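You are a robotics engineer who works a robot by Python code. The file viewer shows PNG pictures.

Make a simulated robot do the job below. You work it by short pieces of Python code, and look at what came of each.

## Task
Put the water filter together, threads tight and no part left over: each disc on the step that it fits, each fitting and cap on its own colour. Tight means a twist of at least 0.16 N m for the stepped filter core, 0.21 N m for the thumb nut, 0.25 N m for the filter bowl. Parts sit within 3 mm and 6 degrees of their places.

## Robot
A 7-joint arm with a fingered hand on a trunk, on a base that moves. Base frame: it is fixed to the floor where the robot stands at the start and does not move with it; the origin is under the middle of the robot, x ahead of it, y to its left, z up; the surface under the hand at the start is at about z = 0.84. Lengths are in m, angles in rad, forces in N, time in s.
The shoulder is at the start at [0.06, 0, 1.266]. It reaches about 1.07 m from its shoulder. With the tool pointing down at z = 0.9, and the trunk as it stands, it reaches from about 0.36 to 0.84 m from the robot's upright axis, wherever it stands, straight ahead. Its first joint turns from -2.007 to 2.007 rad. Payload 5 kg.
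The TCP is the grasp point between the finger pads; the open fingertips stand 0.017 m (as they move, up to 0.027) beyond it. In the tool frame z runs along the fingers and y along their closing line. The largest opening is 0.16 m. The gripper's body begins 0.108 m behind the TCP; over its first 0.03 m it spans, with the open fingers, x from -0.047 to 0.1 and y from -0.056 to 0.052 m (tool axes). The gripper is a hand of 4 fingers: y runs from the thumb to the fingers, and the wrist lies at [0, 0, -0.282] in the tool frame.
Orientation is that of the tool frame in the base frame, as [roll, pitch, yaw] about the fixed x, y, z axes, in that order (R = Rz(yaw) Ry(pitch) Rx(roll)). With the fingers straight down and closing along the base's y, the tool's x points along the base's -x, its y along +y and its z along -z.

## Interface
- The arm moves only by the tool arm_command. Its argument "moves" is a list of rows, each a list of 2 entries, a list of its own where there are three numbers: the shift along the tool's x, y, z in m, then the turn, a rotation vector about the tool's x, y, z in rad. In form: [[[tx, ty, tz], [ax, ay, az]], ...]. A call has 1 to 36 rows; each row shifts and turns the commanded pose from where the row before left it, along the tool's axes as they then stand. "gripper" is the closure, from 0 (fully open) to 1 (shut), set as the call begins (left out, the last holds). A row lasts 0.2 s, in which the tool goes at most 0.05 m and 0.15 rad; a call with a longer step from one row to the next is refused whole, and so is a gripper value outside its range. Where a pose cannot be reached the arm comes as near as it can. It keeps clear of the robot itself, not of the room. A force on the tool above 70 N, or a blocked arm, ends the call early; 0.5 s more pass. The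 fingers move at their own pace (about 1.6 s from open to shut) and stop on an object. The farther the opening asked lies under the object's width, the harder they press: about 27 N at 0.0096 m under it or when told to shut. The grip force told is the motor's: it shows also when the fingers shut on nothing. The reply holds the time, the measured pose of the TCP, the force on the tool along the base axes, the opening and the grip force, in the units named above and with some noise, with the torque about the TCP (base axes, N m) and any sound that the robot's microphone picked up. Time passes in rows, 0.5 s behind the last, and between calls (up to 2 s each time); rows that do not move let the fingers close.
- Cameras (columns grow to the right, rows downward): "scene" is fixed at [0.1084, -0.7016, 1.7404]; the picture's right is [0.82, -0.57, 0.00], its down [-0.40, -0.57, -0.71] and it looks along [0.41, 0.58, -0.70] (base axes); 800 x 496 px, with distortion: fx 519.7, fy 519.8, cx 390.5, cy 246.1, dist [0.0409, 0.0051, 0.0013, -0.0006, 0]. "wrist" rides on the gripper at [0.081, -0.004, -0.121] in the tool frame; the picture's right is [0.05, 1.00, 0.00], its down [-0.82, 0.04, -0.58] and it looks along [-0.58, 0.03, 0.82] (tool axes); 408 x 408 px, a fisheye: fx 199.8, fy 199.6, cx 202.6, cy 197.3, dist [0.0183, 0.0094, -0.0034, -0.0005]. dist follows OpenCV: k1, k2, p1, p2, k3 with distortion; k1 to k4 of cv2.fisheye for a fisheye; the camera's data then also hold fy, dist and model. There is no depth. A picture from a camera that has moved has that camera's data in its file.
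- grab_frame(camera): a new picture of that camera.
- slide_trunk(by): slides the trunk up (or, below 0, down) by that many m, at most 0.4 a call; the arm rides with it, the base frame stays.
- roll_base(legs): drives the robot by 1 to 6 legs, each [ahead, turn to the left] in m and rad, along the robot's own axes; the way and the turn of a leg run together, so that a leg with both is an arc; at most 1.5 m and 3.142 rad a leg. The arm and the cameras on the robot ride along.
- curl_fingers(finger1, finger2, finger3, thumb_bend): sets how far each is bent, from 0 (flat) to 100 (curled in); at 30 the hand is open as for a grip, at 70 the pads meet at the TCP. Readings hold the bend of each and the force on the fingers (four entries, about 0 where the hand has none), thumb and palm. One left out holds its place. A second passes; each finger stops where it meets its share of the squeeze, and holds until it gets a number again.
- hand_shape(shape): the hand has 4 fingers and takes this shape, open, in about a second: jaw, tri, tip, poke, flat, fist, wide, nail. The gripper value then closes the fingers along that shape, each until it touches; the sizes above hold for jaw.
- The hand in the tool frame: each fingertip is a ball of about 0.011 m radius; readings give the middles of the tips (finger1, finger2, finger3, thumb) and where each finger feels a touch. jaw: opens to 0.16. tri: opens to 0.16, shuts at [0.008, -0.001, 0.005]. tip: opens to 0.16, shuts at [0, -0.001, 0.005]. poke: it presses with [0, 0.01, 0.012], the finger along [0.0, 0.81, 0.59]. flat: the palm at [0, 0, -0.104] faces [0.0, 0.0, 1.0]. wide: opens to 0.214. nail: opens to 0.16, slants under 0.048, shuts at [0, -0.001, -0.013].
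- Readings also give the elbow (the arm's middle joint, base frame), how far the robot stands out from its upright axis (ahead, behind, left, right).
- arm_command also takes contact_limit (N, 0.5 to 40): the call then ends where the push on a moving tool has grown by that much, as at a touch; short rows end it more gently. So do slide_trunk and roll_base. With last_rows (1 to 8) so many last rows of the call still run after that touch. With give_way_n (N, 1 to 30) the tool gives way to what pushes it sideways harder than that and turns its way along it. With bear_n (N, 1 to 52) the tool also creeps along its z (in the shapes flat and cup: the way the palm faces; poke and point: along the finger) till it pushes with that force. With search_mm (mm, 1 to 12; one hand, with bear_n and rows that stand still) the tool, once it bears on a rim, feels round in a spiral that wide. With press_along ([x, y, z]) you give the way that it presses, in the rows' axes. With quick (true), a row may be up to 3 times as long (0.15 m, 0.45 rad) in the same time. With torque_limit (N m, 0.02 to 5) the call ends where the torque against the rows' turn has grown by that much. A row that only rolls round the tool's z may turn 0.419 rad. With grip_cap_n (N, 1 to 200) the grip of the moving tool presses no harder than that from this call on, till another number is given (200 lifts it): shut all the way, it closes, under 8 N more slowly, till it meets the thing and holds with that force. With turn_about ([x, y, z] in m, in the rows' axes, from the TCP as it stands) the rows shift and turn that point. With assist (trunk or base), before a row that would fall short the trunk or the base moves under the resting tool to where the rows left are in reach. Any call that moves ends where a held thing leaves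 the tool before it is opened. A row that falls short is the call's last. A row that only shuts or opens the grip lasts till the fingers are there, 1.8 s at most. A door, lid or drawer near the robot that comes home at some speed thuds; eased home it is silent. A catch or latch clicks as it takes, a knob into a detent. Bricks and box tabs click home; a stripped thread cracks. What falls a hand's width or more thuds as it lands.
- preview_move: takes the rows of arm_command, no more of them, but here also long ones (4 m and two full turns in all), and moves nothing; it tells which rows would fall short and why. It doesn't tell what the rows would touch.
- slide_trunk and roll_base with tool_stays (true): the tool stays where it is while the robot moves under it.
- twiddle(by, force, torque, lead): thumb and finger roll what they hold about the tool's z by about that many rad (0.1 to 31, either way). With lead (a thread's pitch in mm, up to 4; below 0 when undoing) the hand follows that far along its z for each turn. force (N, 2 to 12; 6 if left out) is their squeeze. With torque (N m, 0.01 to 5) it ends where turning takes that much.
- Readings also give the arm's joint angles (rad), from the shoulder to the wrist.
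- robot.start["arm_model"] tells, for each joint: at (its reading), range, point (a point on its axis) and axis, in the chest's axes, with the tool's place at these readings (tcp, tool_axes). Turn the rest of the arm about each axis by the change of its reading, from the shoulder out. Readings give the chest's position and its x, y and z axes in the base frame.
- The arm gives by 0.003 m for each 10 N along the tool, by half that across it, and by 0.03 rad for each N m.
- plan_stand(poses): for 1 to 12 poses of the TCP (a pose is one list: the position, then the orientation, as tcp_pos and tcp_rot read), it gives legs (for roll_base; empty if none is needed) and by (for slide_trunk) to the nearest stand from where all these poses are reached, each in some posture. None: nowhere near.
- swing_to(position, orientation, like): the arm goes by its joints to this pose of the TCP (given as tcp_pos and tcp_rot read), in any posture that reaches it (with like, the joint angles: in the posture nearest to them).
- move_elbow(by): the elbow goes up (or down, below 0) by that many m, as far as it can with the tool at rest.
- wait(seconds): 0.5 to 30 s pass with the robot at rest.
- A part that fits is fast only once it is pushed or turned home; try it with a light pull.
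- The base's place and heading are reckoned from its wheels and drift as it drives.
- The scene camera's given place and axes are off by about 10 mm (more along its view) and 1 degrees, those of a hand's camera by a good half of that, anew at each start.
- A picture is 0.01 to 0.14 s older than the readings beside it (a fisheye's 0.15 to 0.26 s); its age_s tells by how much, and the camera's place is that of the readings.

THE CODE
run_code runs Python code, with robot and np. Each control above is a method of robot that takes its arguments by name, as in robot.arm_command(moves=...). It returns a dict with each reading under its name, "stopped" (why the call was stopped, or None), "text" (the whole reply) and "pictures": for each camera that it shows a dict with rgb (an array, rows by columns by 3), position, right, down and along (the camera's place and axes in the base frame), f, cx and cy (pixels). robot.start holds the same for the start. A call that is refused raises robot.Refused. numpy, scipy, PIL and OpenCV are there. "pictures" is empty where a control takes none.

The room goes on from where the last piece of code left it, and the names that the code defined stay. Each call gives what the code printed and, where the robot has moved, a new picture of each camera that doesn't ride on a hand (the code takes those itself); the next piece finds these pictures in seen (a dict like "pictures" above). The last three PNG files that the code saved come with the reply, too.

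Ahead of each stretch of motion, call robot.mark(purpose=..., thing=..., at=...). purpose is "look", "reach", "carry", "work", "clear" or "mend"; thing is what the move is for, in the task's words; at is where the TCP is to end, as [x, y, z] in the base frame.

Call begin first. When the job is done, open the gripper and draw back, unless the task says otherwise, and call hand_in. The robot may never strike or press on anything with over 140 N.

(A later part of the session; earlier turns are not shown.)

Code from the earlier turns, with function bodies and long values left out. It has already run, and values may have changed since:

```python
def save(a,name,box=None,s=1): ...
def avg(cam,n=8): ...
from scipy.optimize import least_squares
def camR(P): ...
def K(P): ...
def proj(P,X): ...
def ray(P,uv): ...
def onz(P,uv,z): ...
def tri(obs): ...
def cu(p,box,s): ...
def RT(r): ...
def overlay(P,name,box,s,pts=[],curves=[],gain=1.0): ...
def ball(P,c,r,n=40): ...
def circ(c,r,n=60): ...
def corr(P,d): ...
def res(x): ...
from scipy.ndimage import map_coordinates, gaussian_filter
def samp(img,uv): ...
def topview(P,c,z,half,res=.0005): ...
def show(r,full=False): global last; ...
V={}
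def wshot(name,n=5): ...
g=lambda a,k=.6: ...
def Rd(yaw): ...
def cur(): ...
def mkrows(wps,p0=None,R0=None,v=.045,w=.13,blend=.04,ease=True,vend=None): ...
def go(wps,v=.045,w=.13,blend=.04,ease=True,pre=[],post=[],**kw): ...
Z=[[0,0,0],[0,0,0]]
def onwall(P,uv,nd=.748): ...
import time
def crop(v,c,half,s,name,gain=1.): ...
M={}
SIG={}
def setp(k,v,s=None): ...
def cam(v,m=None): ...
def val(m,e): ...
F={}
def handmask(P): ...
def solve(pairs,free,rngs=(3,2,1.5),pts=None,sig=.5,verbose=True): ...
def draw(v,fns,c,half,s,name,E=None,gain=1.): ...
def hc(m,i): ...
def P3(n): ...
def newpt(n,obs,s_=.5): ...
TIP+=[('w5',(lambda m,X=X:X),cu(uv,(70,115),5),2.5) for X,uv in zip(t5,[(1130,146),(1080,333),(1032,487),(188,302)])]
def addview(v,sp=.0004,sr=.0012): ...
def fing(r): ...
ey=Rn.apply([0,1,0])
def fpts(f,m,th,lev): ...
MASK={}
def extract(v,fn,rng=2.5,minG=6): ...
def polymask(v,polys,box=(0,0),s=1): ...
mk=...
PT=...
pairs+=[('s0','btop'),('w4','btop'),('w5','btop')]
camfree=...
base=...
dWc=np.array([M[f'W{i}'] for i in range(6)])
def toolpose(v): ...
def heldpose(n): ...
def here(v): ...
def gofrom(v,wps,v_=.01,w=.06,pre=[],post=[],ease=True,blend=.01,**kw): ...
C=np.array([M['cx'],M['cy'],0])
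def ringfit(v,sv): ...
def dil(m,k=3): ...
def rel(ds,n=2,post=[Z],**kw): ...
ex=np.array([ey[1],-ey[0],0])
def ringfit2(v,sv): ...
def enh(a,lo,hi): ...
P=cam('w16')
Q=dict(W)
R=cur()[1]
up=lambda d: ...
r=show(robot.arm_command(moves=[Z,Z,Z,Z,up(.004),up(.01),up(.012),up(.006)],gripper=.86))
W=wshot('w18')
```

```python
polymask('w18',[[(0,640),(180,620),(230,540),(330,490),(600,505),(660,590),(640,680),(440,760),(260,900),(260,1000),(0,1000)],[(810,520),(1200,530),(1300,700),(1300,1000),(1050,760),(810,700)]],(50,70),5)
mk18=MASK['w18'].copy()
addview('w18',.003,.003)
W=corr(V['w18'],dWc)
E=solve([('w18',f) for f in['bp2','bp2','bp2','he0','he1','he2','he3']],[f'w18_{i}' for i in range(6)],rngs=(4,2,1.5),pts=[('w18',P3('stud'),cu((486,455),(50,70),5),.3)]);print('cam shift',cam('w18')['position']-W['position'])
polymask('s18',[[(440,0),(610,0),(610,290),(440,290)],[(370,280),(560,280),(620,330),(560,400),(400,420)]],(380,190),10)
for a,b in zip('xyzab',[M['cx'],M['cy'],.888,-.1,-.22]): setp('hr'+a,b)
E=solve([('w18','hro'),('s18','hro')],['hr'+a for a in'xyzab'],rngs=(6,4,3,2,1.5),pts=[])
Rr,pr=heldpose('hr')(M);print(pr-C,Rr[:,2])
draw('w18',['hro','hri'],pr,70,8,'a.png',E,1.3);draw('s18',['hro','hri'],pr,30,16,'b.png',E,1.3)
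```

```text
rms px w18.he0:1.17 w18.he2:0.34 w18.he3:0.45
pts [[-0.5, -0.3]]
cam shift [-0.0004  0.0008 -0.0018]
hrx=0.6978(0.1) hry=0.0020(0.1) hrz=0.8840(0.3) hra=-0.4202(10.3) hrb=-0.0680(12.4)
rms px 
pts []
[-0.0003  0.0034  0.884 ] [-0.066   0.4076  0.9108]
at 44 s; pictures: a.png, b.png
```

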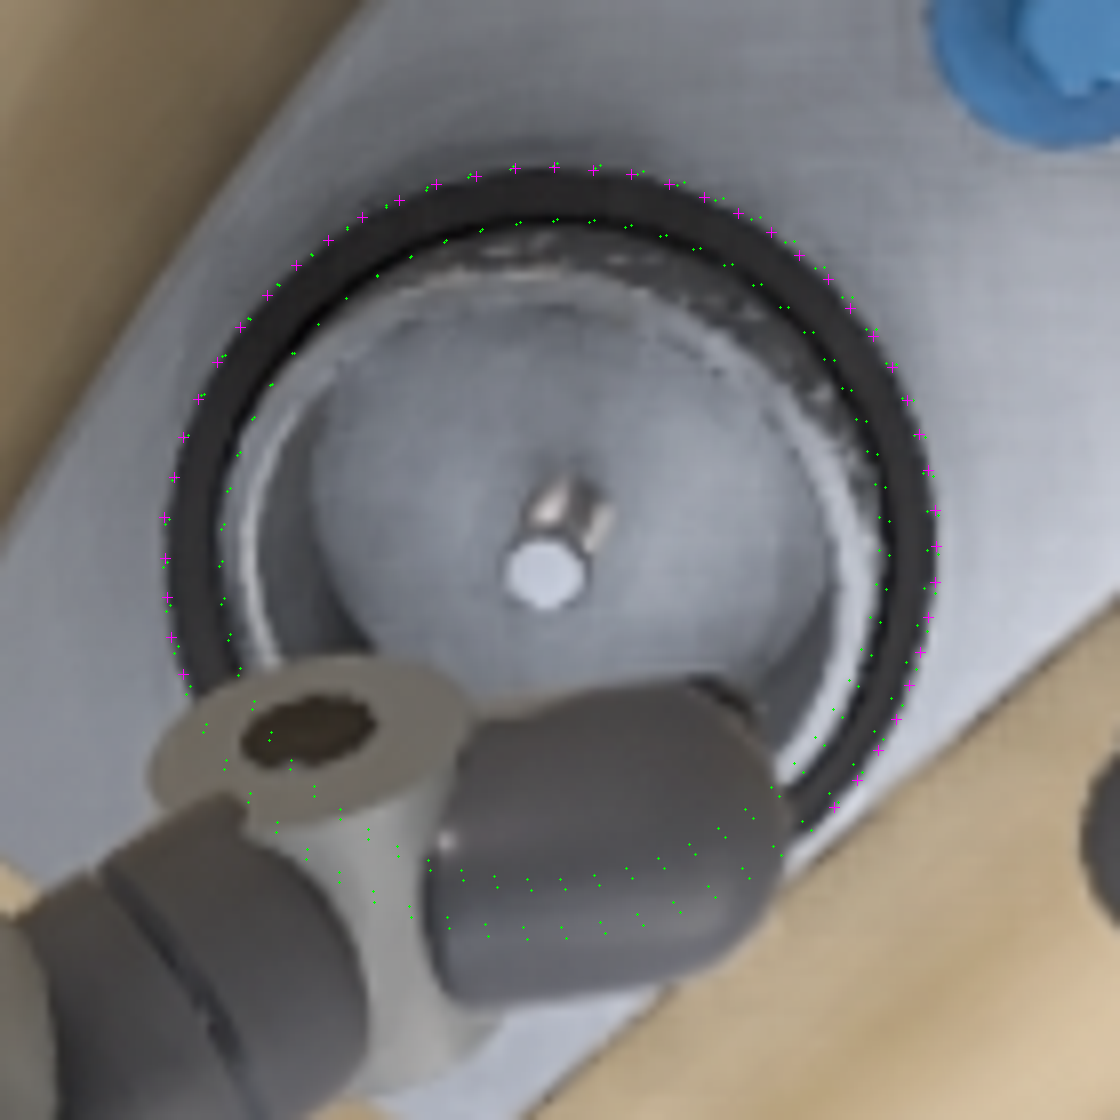

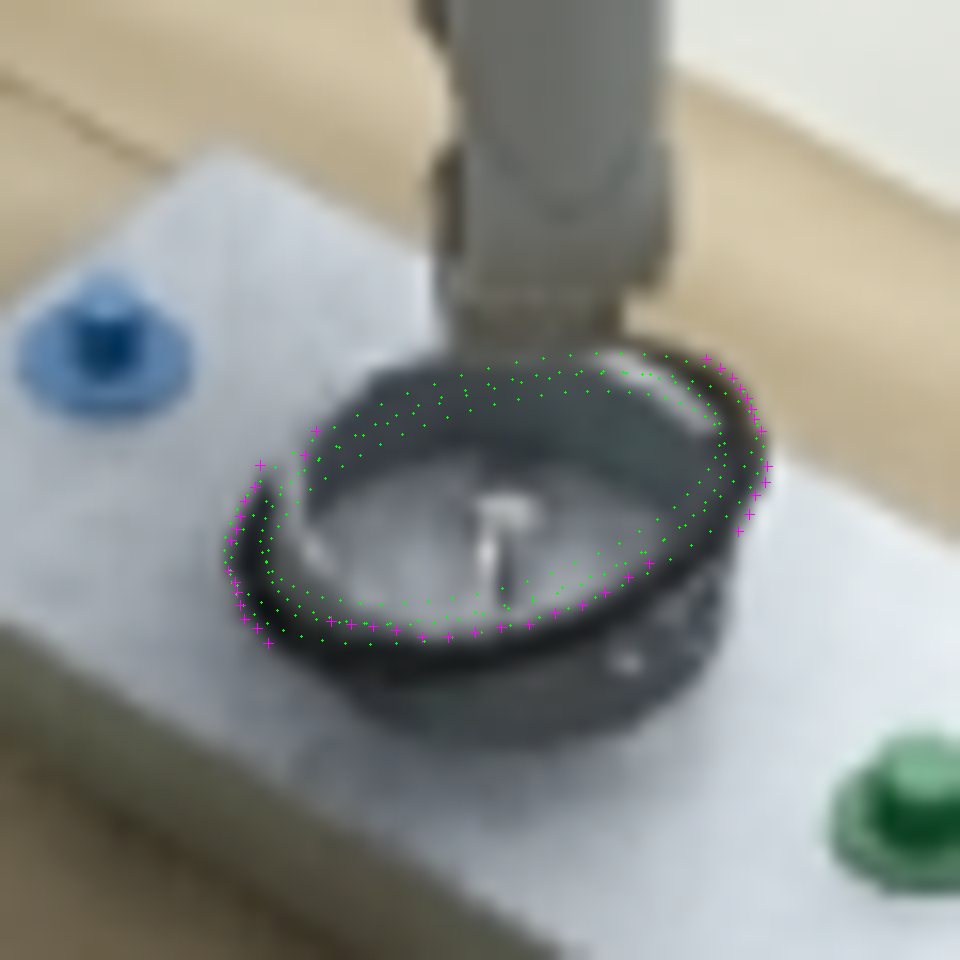

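```python
box=draw('s18',[],pr,30,16,'b.png',None,1.3)
sp=[cu(p,box,16) for p in[(250,545),(275,615),(350,655),(450,660),(560,630),(660,575),(730,500),(748,440),(715,375),(660,345)]]
def ringres(x,Ew):
    m=dict(M);m.update(zip(['hr'+a for a in'xyzab'],x));R,p=heldpose('hr')(m)
    th=np.linspace(0,2*np.pi,720);uv=proj(cam('s18'),np.c_[.0385*np.cos(th),.0385*np.sin(th),0*th]@R.T+p)
    o=[np.array([np.linalg.norm(uv-q,axis=1).min() for q in sp])/.4]
    for e in Ew: o.append(((proj(cam('w18'),fpts(F[e['f']],m,e['th'],e['lev']))-e['q'])*e['n']).sum(1)/.6)
    return np.concatenate(o)
Ew=[extract('w18',f,2) for f in['hro','hri']]
s=least_squares(ringres,[M['cx'],M['cy'],.883,-.2,-.15],args=(Ew,),x_scale=[.001]*3+[.02]*2,loss='soft_l1');M.update(zip(['hr'+a for a in'xyzab'],s.x))
Rr,pr=heldpose('hr')(M);print(pr-C,Rr[:,2],s.fun[:10].round(1),np.abs(s.fun[10:]).mean())
draw('w18',['hro','hri'],pr,70,8,'a.png',None,1.3);draw('s18',['hro','hri'],pr,30,16,'b.png',None,1.3)
```

```text
[-0.0006  0.0019  0.8838] [-0.1284  0.2547  0.9585] [0.4 0.4 0.6 0.1 1.4 2.2 1.6 0.4 2.3 2.8] 0.6748933354714189
at 44 s; pictures: a.png, b.png
```

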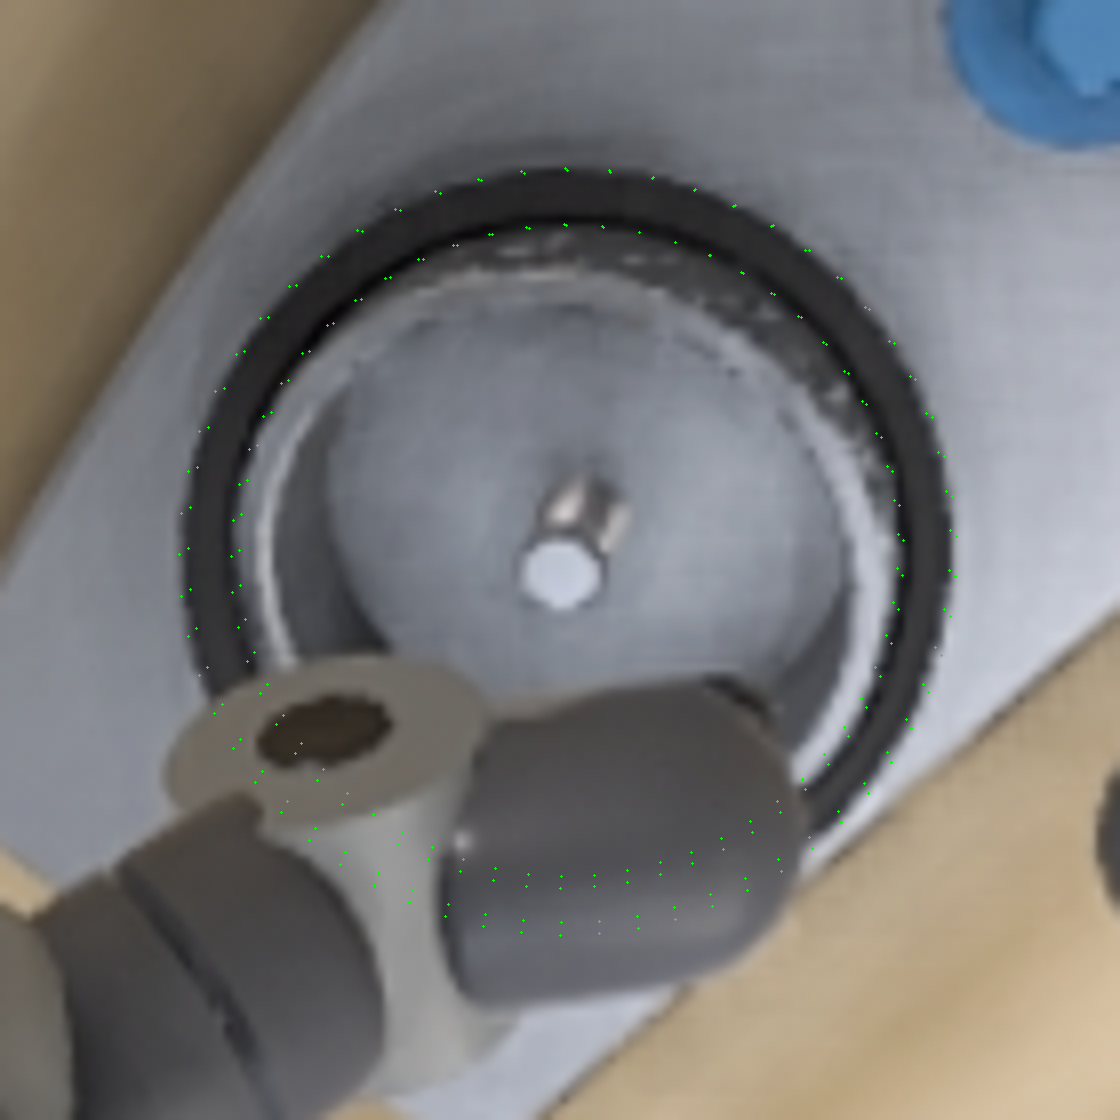

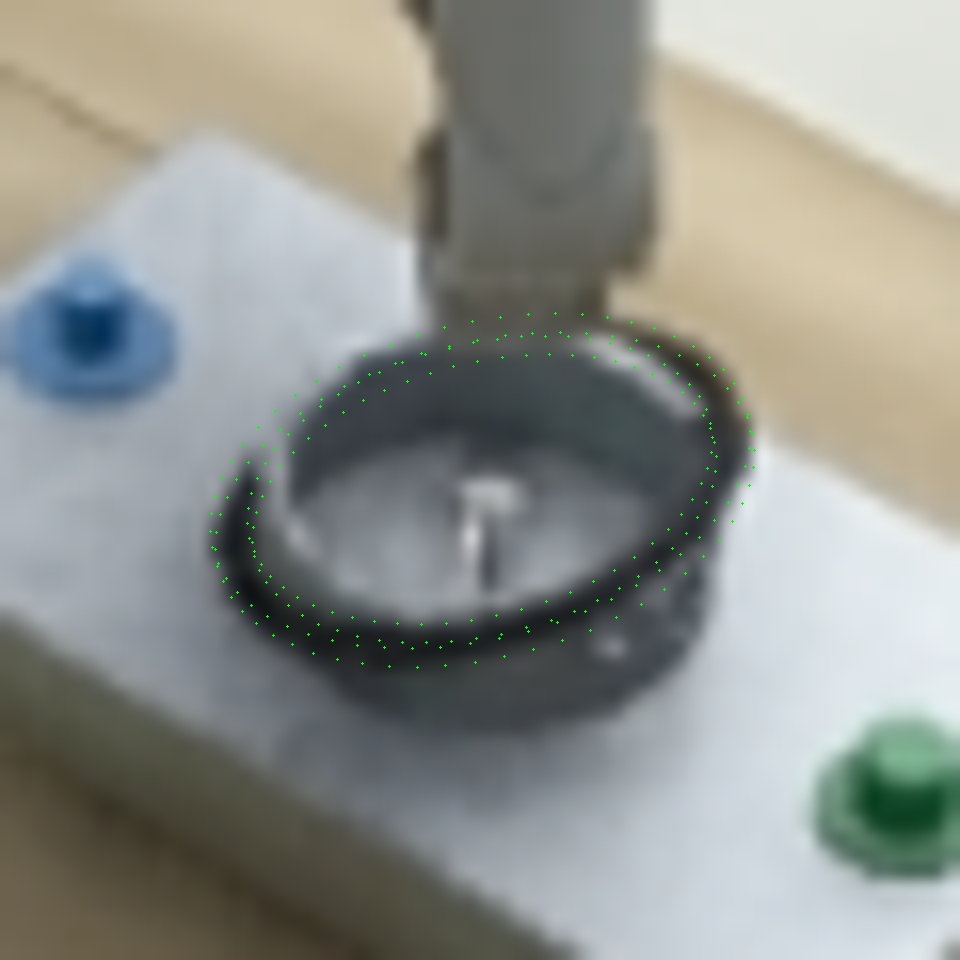

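```python
robot.mark(purpose='mend',thing='O-ring',at=[0.698,-0.001,0.905])
yaw=.47;Rn=Rd(yaw);ey=Rn.apply([0,1,0]);ex=np.array([ey[1],-ey[0],0])
r=go([(C+[0,0,.93],Rn)],v=.02,gripper=.63,post=[Z]);fing(r)
W=wshot('w19');addview('w19');overlay(W,'a.png',(50,70,350,270),4.5,[],[proj(W,fpts(F['hro'],M,np.linspace(0,6.28,60),np.ones(60,bool)))],1.3)
V['s19']=avg('scene',5);save(g(V['s19']['rgb'],.8),'b.png',(380,170,490,270),9)
```

```text
t 46.4 pos [0.6973, -0.0026, 0.9307] rot [3.139, 0.009, -2.673] F [-0.9, -0.4, -1.0] M [-0.01, 0.02, 0.01] op 0.0594 gf 0.0  
   > stops so far: 1
  tips [[0.0302, 0.1247, -0.0157], [-0.0002, 0.0404, -0.0031], [-0.0297, 0.1247, -0.0152], [-0.0003, -0.0424, -0.0055]] ff [0.0, 0.1, 0.0, 0.1, 0.1, 0.0] bend [1.0, 57.0, 0.0, 42.0]
at 46 s; pictures: scene, a.png, b.png
```

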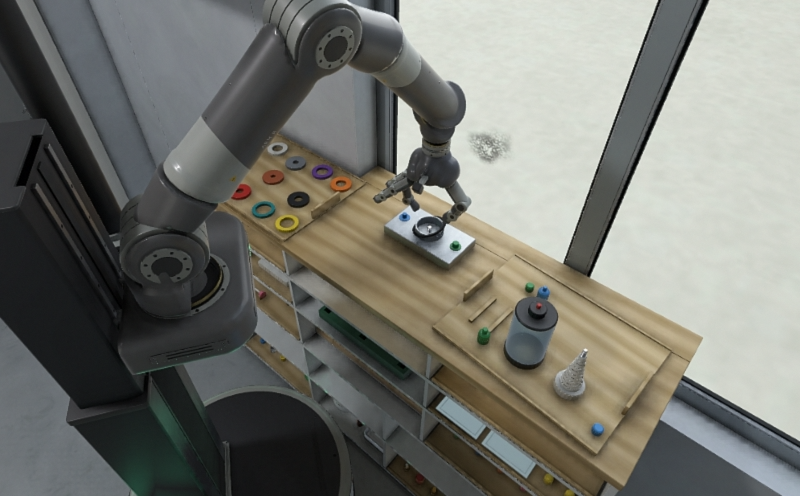

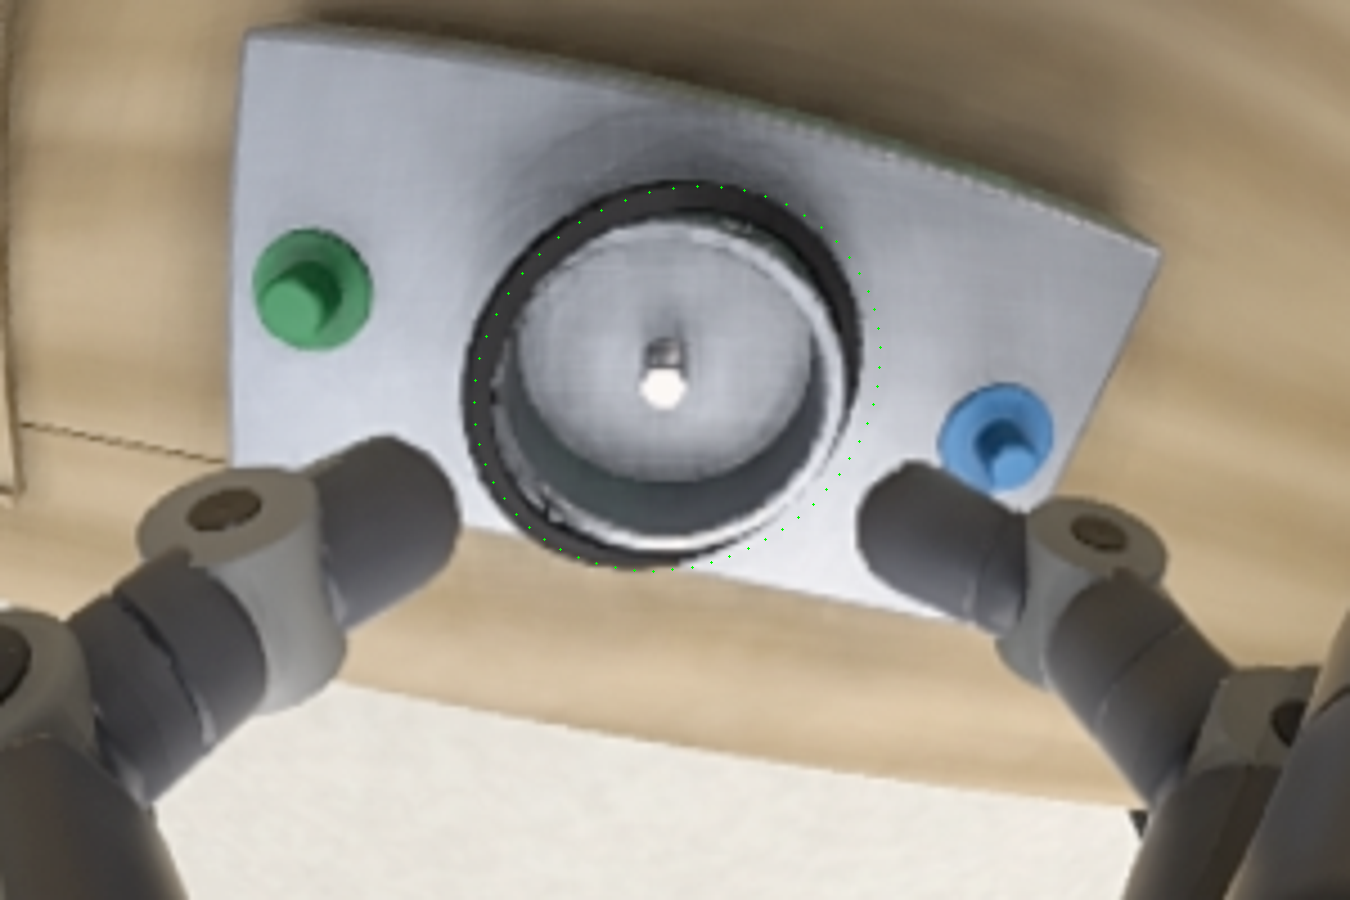

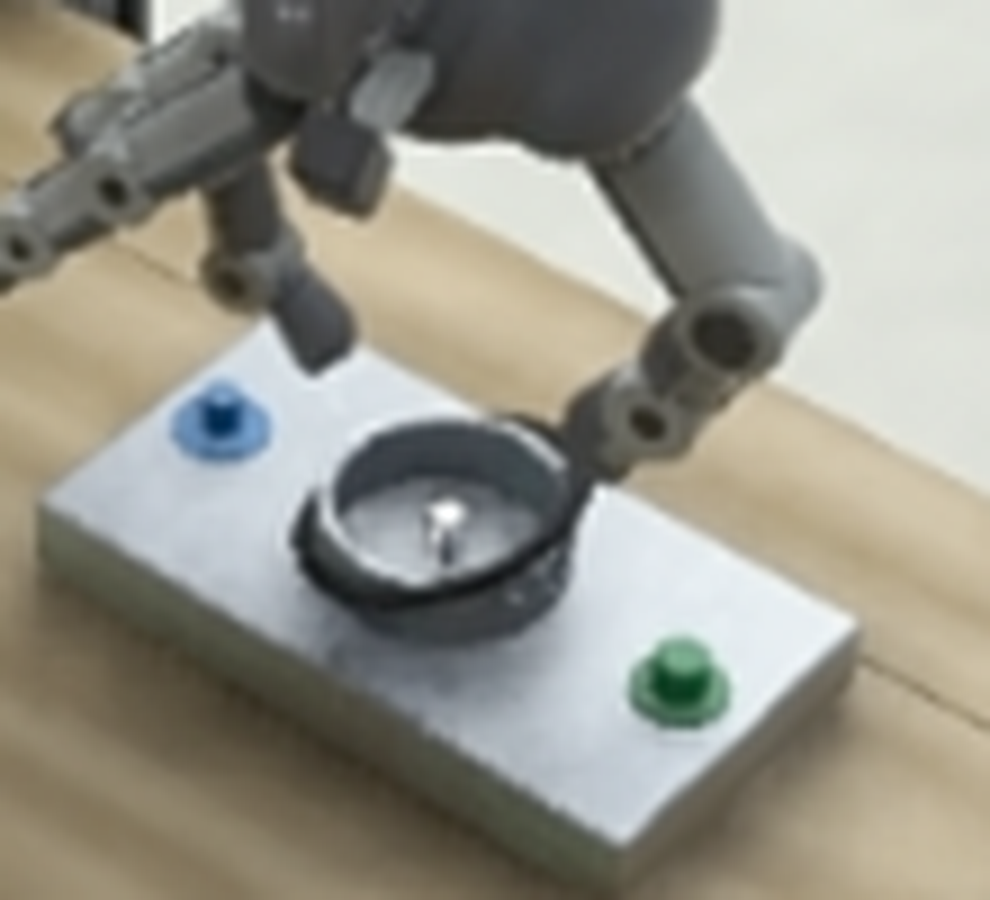

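```python
polymask('w19',[[(0,600),(120,500),(200,450),(380,420),(475,490),(470,560),(360,690),(160,820),(200,900),(0,900)],[(840,520),(900,445),(1010,490),(1170,490),(1350,600),(1350,900),(1100,900),(1100,780),(980,680),(850,580)]],(50,70),4.5)
mk19=MASK['w19'].copy()
setp('rS',.004);setp('rgp',.0068);setp('rbp',.0055);setp('zP',.879);setp('zF',M['zH']+.001);setp('zCi',M['zC']);setp('zS',M['studz'])
F['bp']=dict(k='circ',x='bpx',y='bpy',z1='zF',r='rP',n=28);F['gp']=dict(F['bp'],x='gpx',y='gpy')
F['stop']=dict(k='circ',x='cx',y='cy',z1='zS',r='rS',n=16)
F['rimI']=dict(k='circ',x='cx',y='cy',z1='zCi',r='rCi',side='far',n=48)
F['colI']['n']=48
PT+=[('w18',P3('stud'),cu((486,455),(50,70),5),.4),('w19',P3('stud'),cu((663,388),(50,70),4.5),.4),('w19',P3('gpt'),cu((292,308),(50,70),4.5),.5),('w19',P3('bpt'),cu((1012,462),(50,70),4.5),.5),('w18',P3('bpt'),cu((818,116),(50,70),5),.5)]
for v in['w0','w1','w2','w3','w4','w5','w6','w9','w10','w13','w14','w15','w16','w18','w19']:
    for i in range(6): SIG[f'{v}_{i}']=(0,.0007 if i<3 else .0015)
for i in range(6): SIG[f'w19_{i}']=(0,.003)
pr_=[('w19',P3('stud'),PT[-4][2],.4),PT[-3],PT[-2]]
E=solve([],[f'w19_{i}' for i in range(3)],rngs=(1,),pts=pr_);print([round(float(M[f'w19_{i}']),4) for i in range(3)])
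for i in range(6): SIG[f'w19_{i}']=(0,.0007 if i<3 else .0015)
for v in['w13','w14','w15','w16','w18','w19']:
    rg=(gaussian_filter(V[v]['rgb'].astype(float).mean(2),.7)<45);MASK[v]=dict(w18=mk18,w19=mk19).get(v,mk)|dil(rg,3)
pairs2=[p for p in pairs if p[1] not in('bp','gp') ]+[(v,f) for v in['s0','w2','w3','w4','w19'] for f in['bp','gp']]+[(v,'bp') for v in['w13','w14','w15','w16','w18']]+[(v,f) for v in['w13','w18','w19'] for f in['stop','colI','rimI']]
cf=camfree+[f'{v}_{i}' for v in['w14','w15','w16','w18','w19'] for i in range(6)]
t=time.time();E=solve(pairs2,cf+base+['zF','zS','rS','zCi'],rngs=(2,1.5),pts=PT+TIP);print(time.time()-t)
for v in['w2','w3','w4','w5','w6','w9','w10','w13','w14','w15','w16','w18','w19']: print(v,[round(float(1e3*M[f'{v}_{i}']),1) for i in range(6)])
draw('w19',['bp','gp','stop','colI','rimI','he0','he1','he2','he3'],[.698,0,.87],110,6,'a.png',E,1.2)
```

```text
rms px 
pts [[0.2, -0.3], [0.1, -0.7], [-0.4, 1.3]]
[0.0026, 0.0002, 0.0005]
S0=0.0007(2.4) S1=-0.0013(2.1) S2=-0.0044(1.6) S3=-0.0167(1.6) S4=-0.0073(1.8) S5=-0.0118(1.3) W0=0.0046(0.7) W1=0.0065(0.6) W2=0.0097(0.6) W3=-0.0070(1.5) W4=-0.0054(1.3) W5=0.0086(1.2) A0=-0.0011(1.3) A1=-0.0013(1.5) A2=-0.0009(2.3) B0=-0.0016(0.9) B1=-0.0004(1.3) B2=-0.0011(1.6) hx=0.7000(0.7) hy=-0.0019(0.7) hyaw=0.2680(2.9) hL=0.0987(0.3) hW=0.0535(0.3) zH=0.8660(0.7) zD=0.8536(1.0) studx=0.7001(0.7) study=-0.0022(0.7) studz=0.8828(0.8) gptx=0.7204(0.9) gpty=-0.0773(0.7) gptz=0.8787(1.2) bptx=0.6797(0.7) bpty=0.0731(0.7) bptz=0.8789(1.0) ctopx=0.6743(0.9) ctopy=-0.4735(0.9) ctopz=0.9690(1.2) gcaptx=0.7867(1.6) gcapty=-0.2582(1.9) gcaptz=0.8600(2.9) bfittx=0.7920(1.7) bfitty=-0.2920(1.9) bfittz=0.8826(3.1) tealx=0.4058(0.9) tealy=0.3162(1.1) redx=0.3842(1.0) redy=0.4177(1.2) brownx=0.4843(1.0) browny=0.4264(1.2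) blackx=0.4986(0.9) blacky=0.3026(1.1) purplex=0.6084(1.0) purpley=0.3721(1.2) greyx=0.5655(1.1) greyy=0.4498(1.3) cx=0.7000(0.7) cy=-0.0021(0.6) zC=0.8891(0.7) rC=0.0332(0.1) rCo=0.0346(0.2) rCi=0.0311(0.1) bpx=0.6796(0.7) bpy=0.0732(0.7) gpx=0.7207(0.7) gpy=-0.0776(0.6) rP=0.0142(0.0) ox=0.7660(0.8) oy=-0.4803(0.8) o1x=0.7714(0.7) o1y=-0.4718(0.7) zR=0.8465(0.2) oh=0.0035(0.3) oRo=0.0414(0.1) oRi=0.0357(0.1) rD=0.0291(0.1) zT=0.8459(1.0) bx=0.6598(0.7) by=-0.3710(0.7) bz0=0.9728(0.6) bz1=0.9753(0.5) bR=0.0387(0.2) zF=0.8668(0.7) zS=0.8832(0.7) rS=0.0039(0.1) zCi=0.8883(0.7)
rms px w2.gp:0.30 w13.colI:0.49 w13.rimI:0.30 w18.colI:0.42 w18.rimI:0.35 w19.rimI:0.35
pts [[-0.3, -0.9], [-0.4, 0.0], [-0.1, -0.4], [-0.0, -0.5], [0.0, -0.4], [-0.3, -0.3], [-0.2, -0.3], [-0.5, -0.0], [-0.1, 0.8], [-0.1, 0.2], [-0.4, 0.5], [-0.3, -0.2], [0.1, -0.1], [-0.0, 0.1], [-0.2, 0.4], [0.1, 0.0], [-0.1, -0.0], [-0.2, 0.0], [0.2, 0.1], [-0.6, -0.5], [0.3, 0.4], [-0.1, 0.3], [0.6, 0.1], [-0.1, -0.3], [-0.7, -0.3], [-0.7, 1.1], [0.8, 0.1], [-1.4, 1.0], [0.1, 0.3], [0.2, 0.0], [-0.0, -0.1], [-0.1, -0.0], [-0.1, 0.5], [-0.4, 0.1], [0.1, 0.2], [0.2, 0.1], [0.1, -0.3], [0.1, -0.0], [0.1, -0.1], [-0.2, 0.8], [0.1, -0.3], [-0.3, -1.3], [-0.3, -1.3], [0.0, -1.5], [-1.0, 2.4], [2.0, -1.0], [1.5, -1.0], [2.5, -2.4], [-1.1, 0.9]]
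27.225459814071655
w2 [-0.1, -0.0, -0.4, 0.2, -0.0, -0.4]
w3 [0.1, 0.3, 0.9, -0.4, -0.9, 0.2]
w4 [0.1, 0.3, 0.2, -0.4, 0.6, -1.7]
w5 [0.0, -0.6, 0.2, 0.4, -0.0, -0.3]
w6 [-0.2, 0.4, -0.4, -0.1, -0.1, -0.0]
w9 [-0.0, 0.3, -0.2, -0.2, 0.0, -0.0]
w10 [0.0, -0.4, 0.2, 0.4, 0.3, 0.2]
w13 [0.3, 0.7, -0.1, -0.6, 0.6, -0.3]
w14 [-0.3, -0.8, -0.5, 0.6, -0.2, -0.2]
w15 [0.0, -0.7, -1.0, 0.7, 0.1, -0.0]
w16 [-0.9, 0.2, 0.1, -0.1, -0.5, -0.3]
w18 [0.4, 0.4, 0.4, -0.6, 0.4, 0.2]
w19 [0.7, 0.2, 0.5, -0.4, -0.2, 2.8]
at 46 s; pictures: a.png
```

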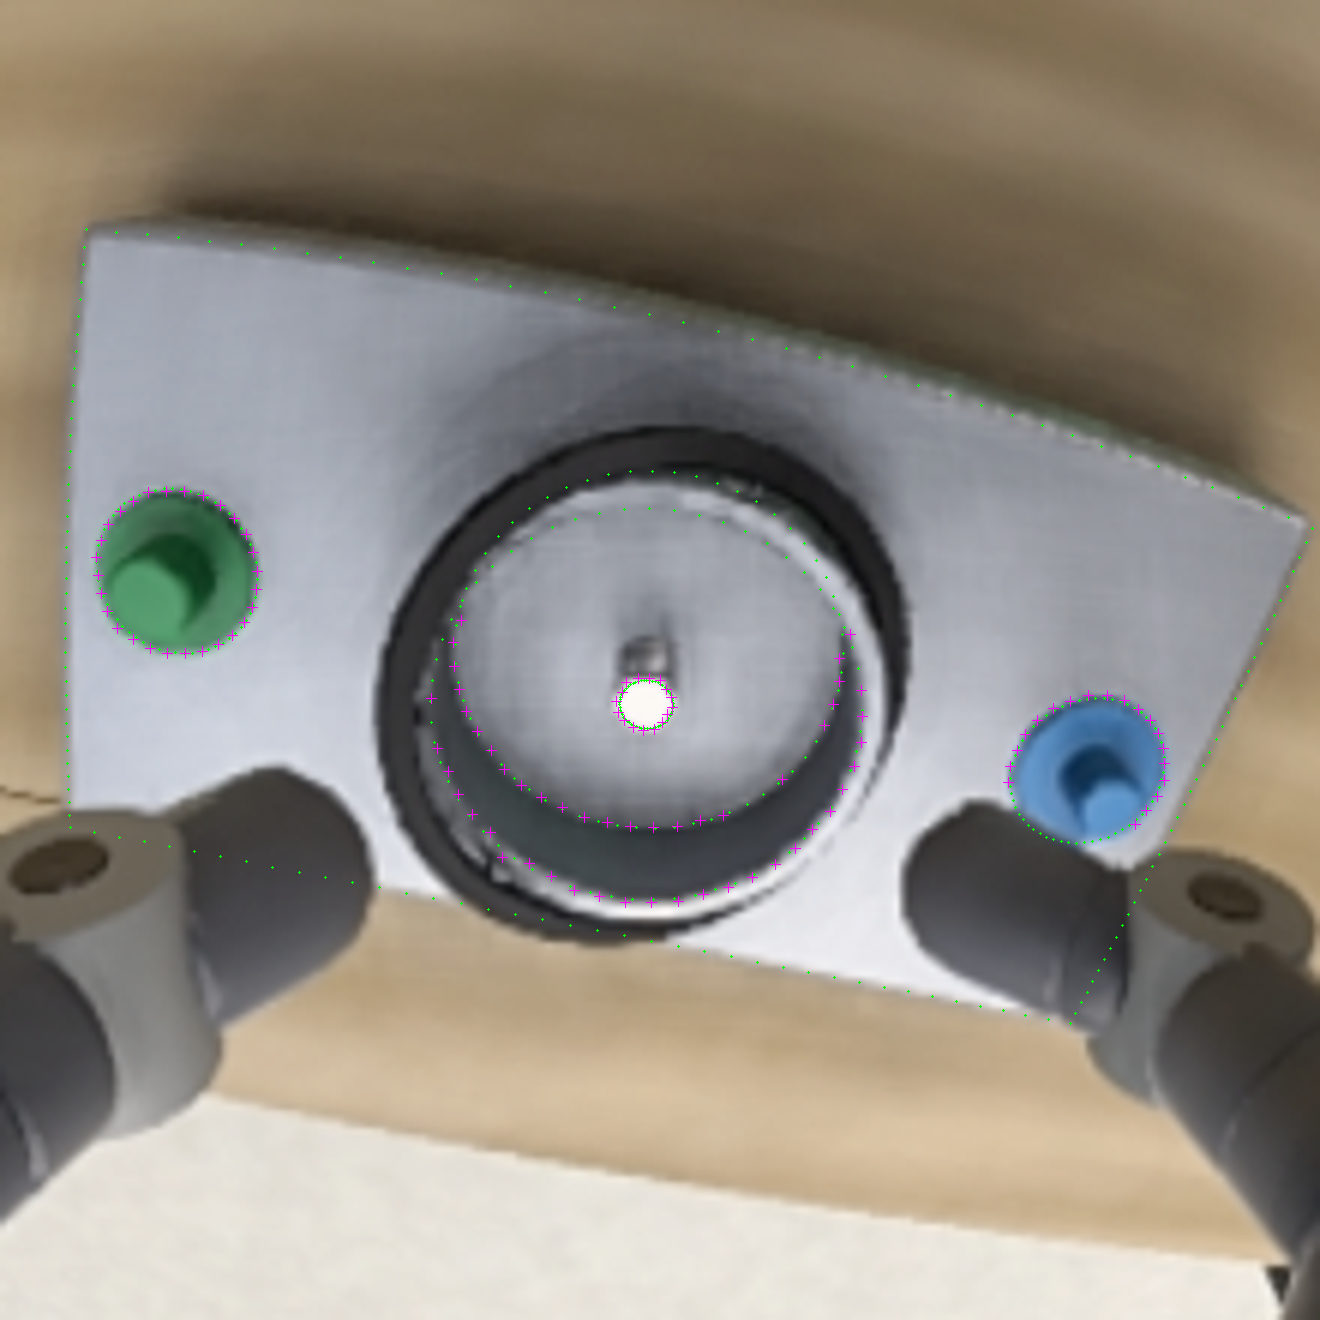

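```python
dWc=np.array([M[f'W{i}'] for i in range(6)]);dSc=np.array([M[f'S{i}'] for i in range(6)])
C=np.array([M['cx'],M['cy'],0]);M['hrx']+=.002;M['hry']-=.0007
MASK['w18']=mk18
m_=polymask('w19',[[(760,540),(880,330),(950,400),(850,600)]],(50,70),4.5);MASK['w19']=m_|mk19
E=solve([('w18','hro'),('w19','hro')],['hr'+a for a in'xyzab'],rngs=(3,2,1.5),pts=[])
Rr,pr=heldpose('hr')(M);print(pr-C,Rr[:,2])
hi=-Rr[:,2]*[1,1,0];hi/=np.linalg.norm(hi);print(hi,np.arctan2(hi[0],-hi[1]))
draw('w19',['hro'],pr,70,8,'a.png',E,1.3);draw('s19',['hro','hri'],pr,30,16,'b.png',None,1.3)
```

```text
hrx=0.6990(0.1) hry=-0.0003(0.1) hrz=0.8841(0.2) hra=-0.2956(9.9) hrb=-0.1352(10.5)
rms px 
pts []
[-0.0011  0.0017  0.8841] [-0.1328  0.2904  0.9476]
[ 0.4159 -0.9094 -0.    ] 0.4289251186821835
at 46 s; pictures: a.png, b.png
```

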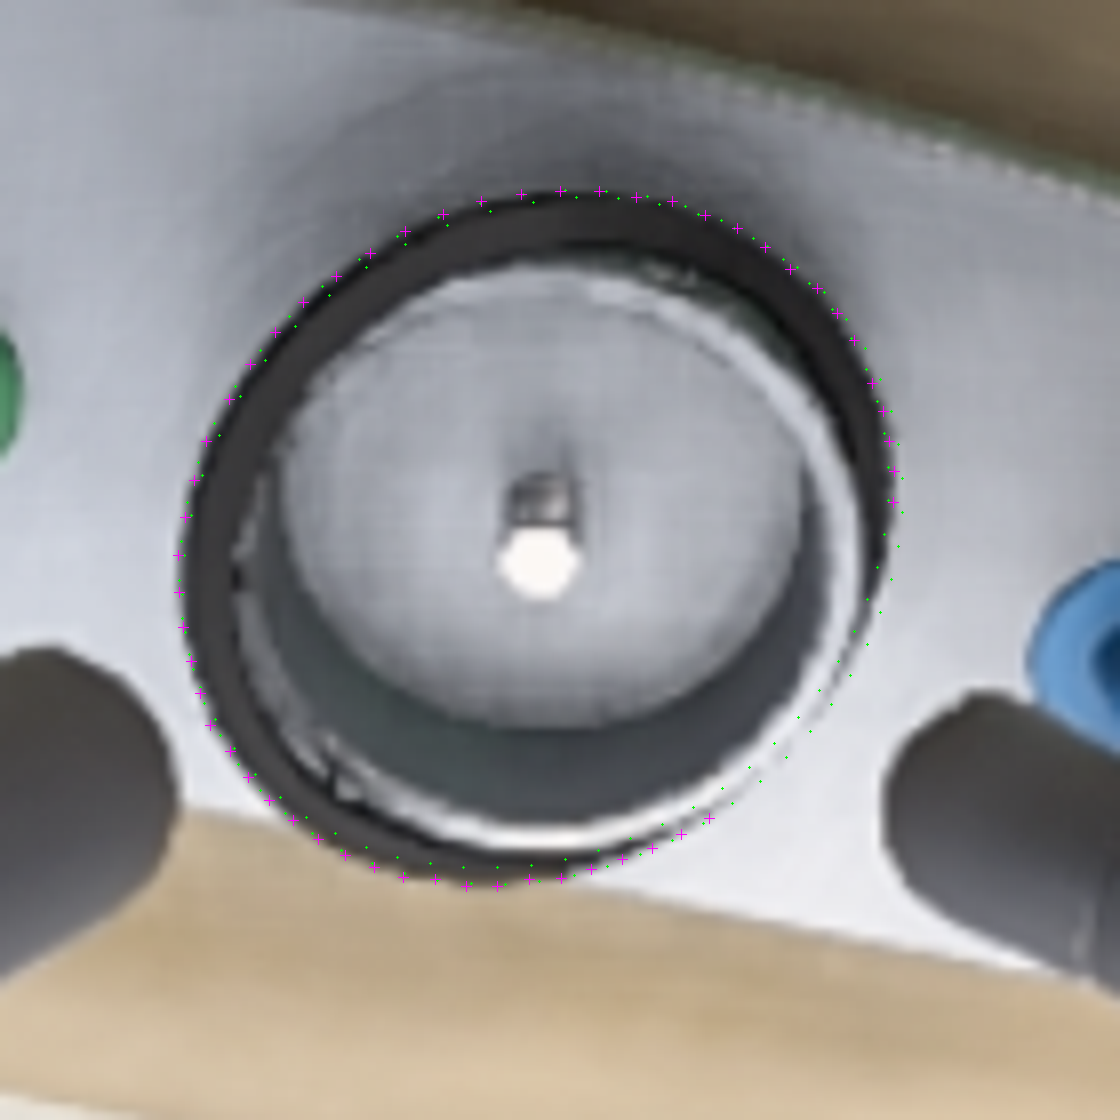

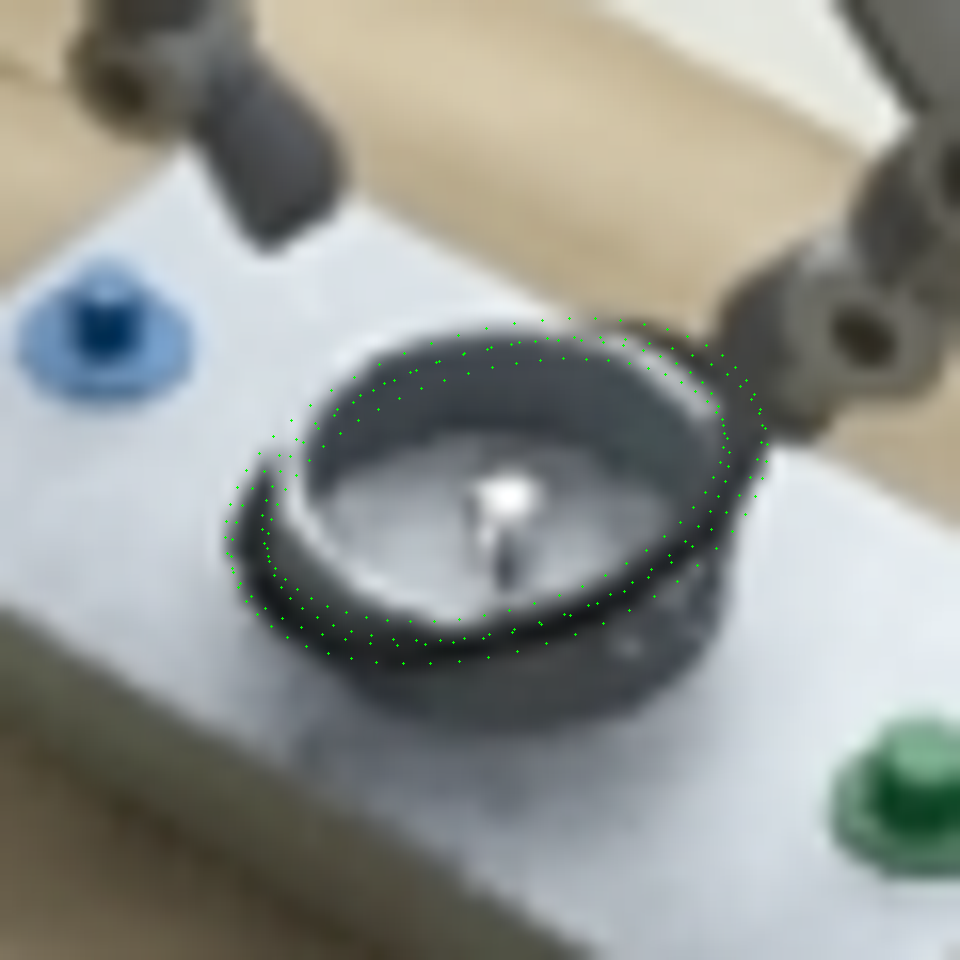

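```python
q=C+.001*ey
r=gofrom('w19',[(q+[0,0,.904],Rd(.44))],.008,gripper=.72,post=[Z]*2);fing(r)
r=rel([[0,0,-.018]],n=12,post=[],contact_limit=4);fing(r)
W=wshot('w20');addview('w20');overlay(W,'a.png',(90,90,310,250),6,[],[],1.3)
V['s20']=avg('scene',5);save(g(V['s20']['rgb'],.8),'b.png',(390,190,470,260),12)
```

```text
t 47.8 pos [0.6972, -0.0002, 0.9042] rot [-3.139, 0.0, -2.697] F [0.0, -0.8, 0.1] M [-0.02, 0.03, -0.02] op 0.047 gf 0.1  
   > mean force: [0.28, 0.16, -0.11]
   > stops so far: 1
  tips [[0.0302, 0.1247, -0.0157], [0.0003, 0.0332, -0.0119], [-0.0297, 0.1247, -0.0152], [-0.0002, -0.036, -0.0142]] ff [0.0, 0.0, 0.0, 0.1, 0.1, 0.1] bend [0.0, 63.0, 1.0, 47.0]
t 50.4 pos [0.6982, -0.0003, 0.8939] rot [-3.138, -0.001, -2.705] F [0.8, 0.0, 1.4] M [-0.03, -0.02, 0.03] op 0.0473 gf 0.0 STOP: stopped in row 10: the force on the tool changed by as much as was asked; the commanded pose now lies on the row's line, as far along as the tool got
   > touch: [-, -, -, [0.0003, -0.0361, -0.0019]]
   > stops so far: 1
   > stopped in row 10: the force on the tool changed by as much as was asked; the commanded pose now lies on the row's line, as far along as the tool got
  tips [[0.0304, 0.1243, -0.0138], [0.0003, 0.0332, -0.0119], [-0.0297, 0.1247, -0.0152], [0.0003, -0.0352, -0.0139]] ff [0.0, 0.1, 0.0, 0.0, 1.4, 0.0] bend [2.0, 63.0, 1.0, 46.0]
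at 50 s; pictures: scene, a.png, b.png
```

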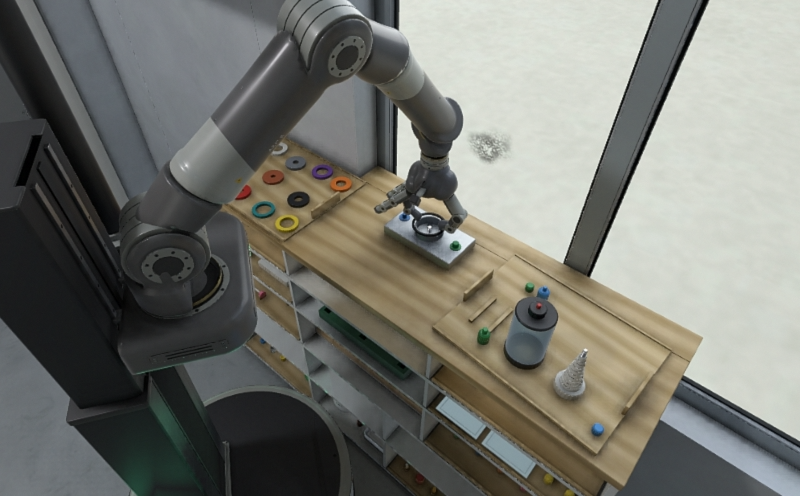

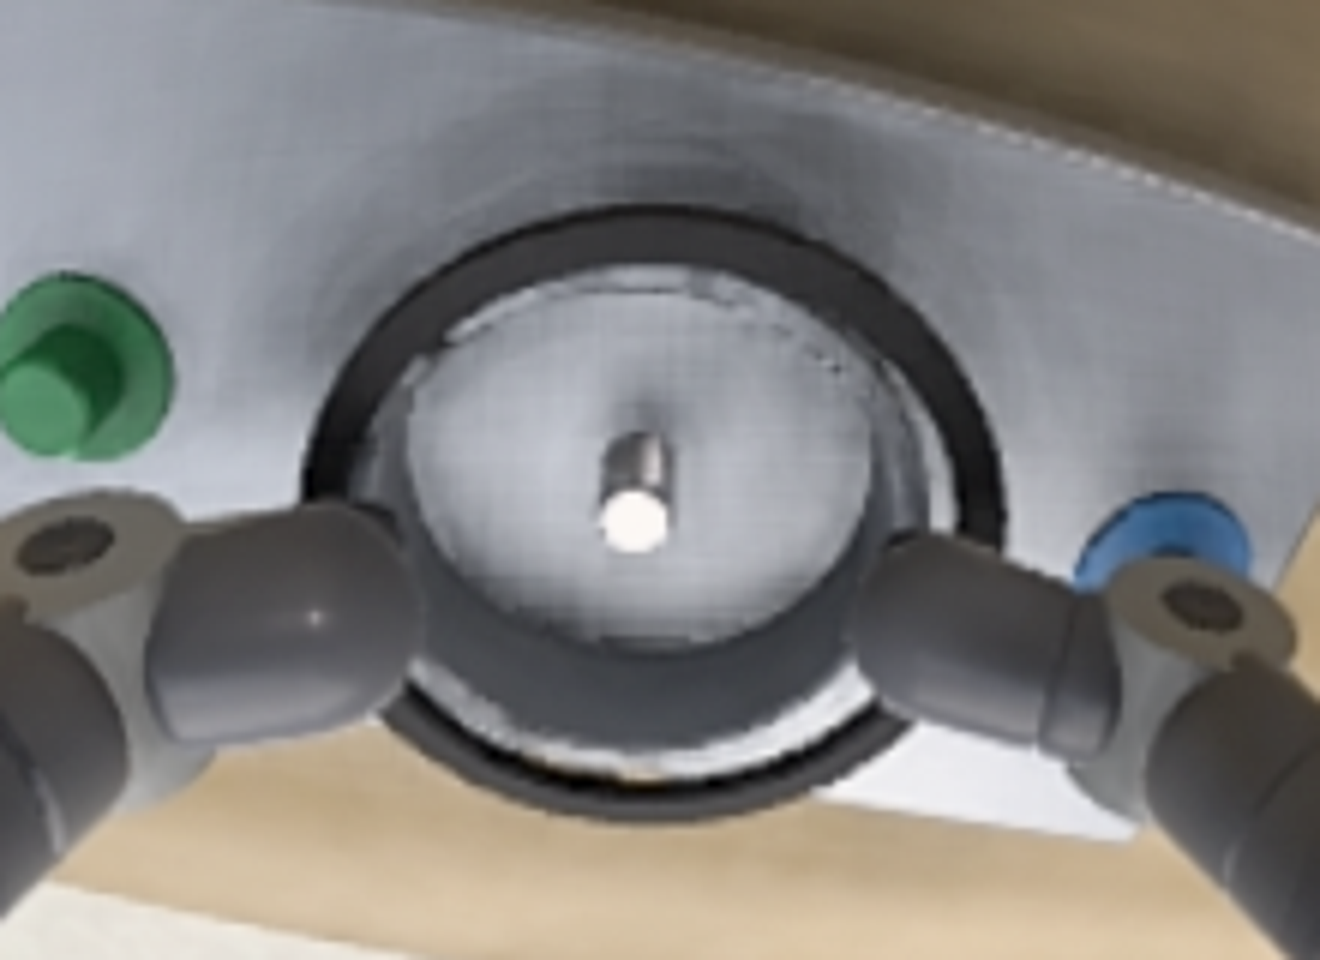

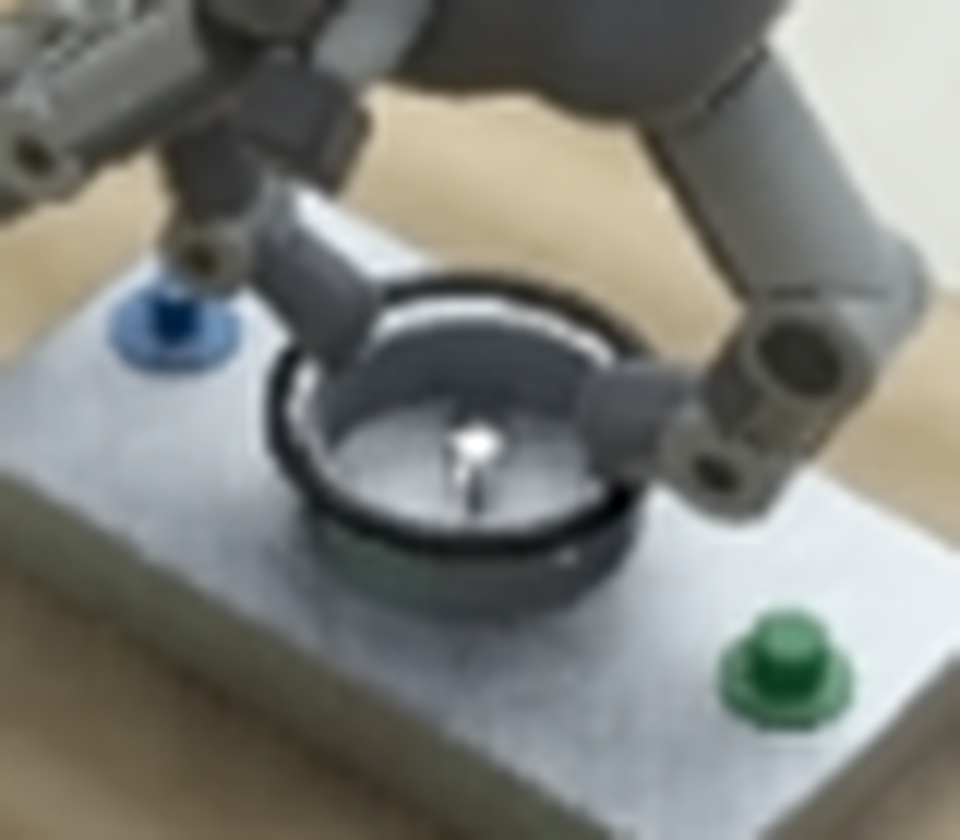

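```python
mk20=polymask('w20',[[(0,490),(150,470),(400,490),(440,600),(400,720),(220,770),(0,920)],[(850,520),(1000,530),(1120,550),(1320,560),(1320,960),(1220,960),(1050,780),(900,730),(835,620)]],(90,90),6).copy()
def lochead(v,mask,feats=('gp','bp','stop','colI','rimI'),pts=[]):
    rg=(gaussian_filter(V[v]['rgb'].astype(float).mean(2),.7)<45);MASK[v]=mask|dil(rg,3)
    addview(v,.001,.0015)
    E=solve([(v,f) for f in feats],[f'{v}_{i}' for i in range(6)],rngs=(3,2,1.5),pts=pts,verbose=False)
    MASK[v]=mask;print('view corr',[round(float(1e3*M[f'{v}_{i}']),1) for i in range(6)]);return E
E0=lochead('w20',mk20)
for a,b in zip('xyzab',[M['cx']-.001,M['cy']+.002,.892,0,0]): setp('hr'+a,b)
E=solve([('w20','hro')],['hr'+a for a in'xyzab'],rngs=(4,2,1.5),pts=[])
Rr,pr=heldpose('hr')(M);print((pr-C)@ex,(pr-C)@ey,pr[2],Rr[:,2])
draw('w20',['hro','hri','gp','bp','stop','colI','rimI'],pr,110,6,'a.png',E+E0,1.3);draw('s20',['hro','hri'],pr,30,16,'b.png',None,1.3)
```

```text
view corr [-0.2, -1.4, 1.0, 0.9, -0.0, -1.0]
hrx=0.6996(0.1) hry=0.0001(0.1) hrz=0.8899(0.4) hra=-0.0215(8.1) hrb=-0.0091(8.3)
rms px 
pts []
0.0005916039600826002 0.002152374620162934 0.8898888810576556 [-0.0091  0.0215  0.9997]
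at 50 s; pictures: a.png, b.png
```

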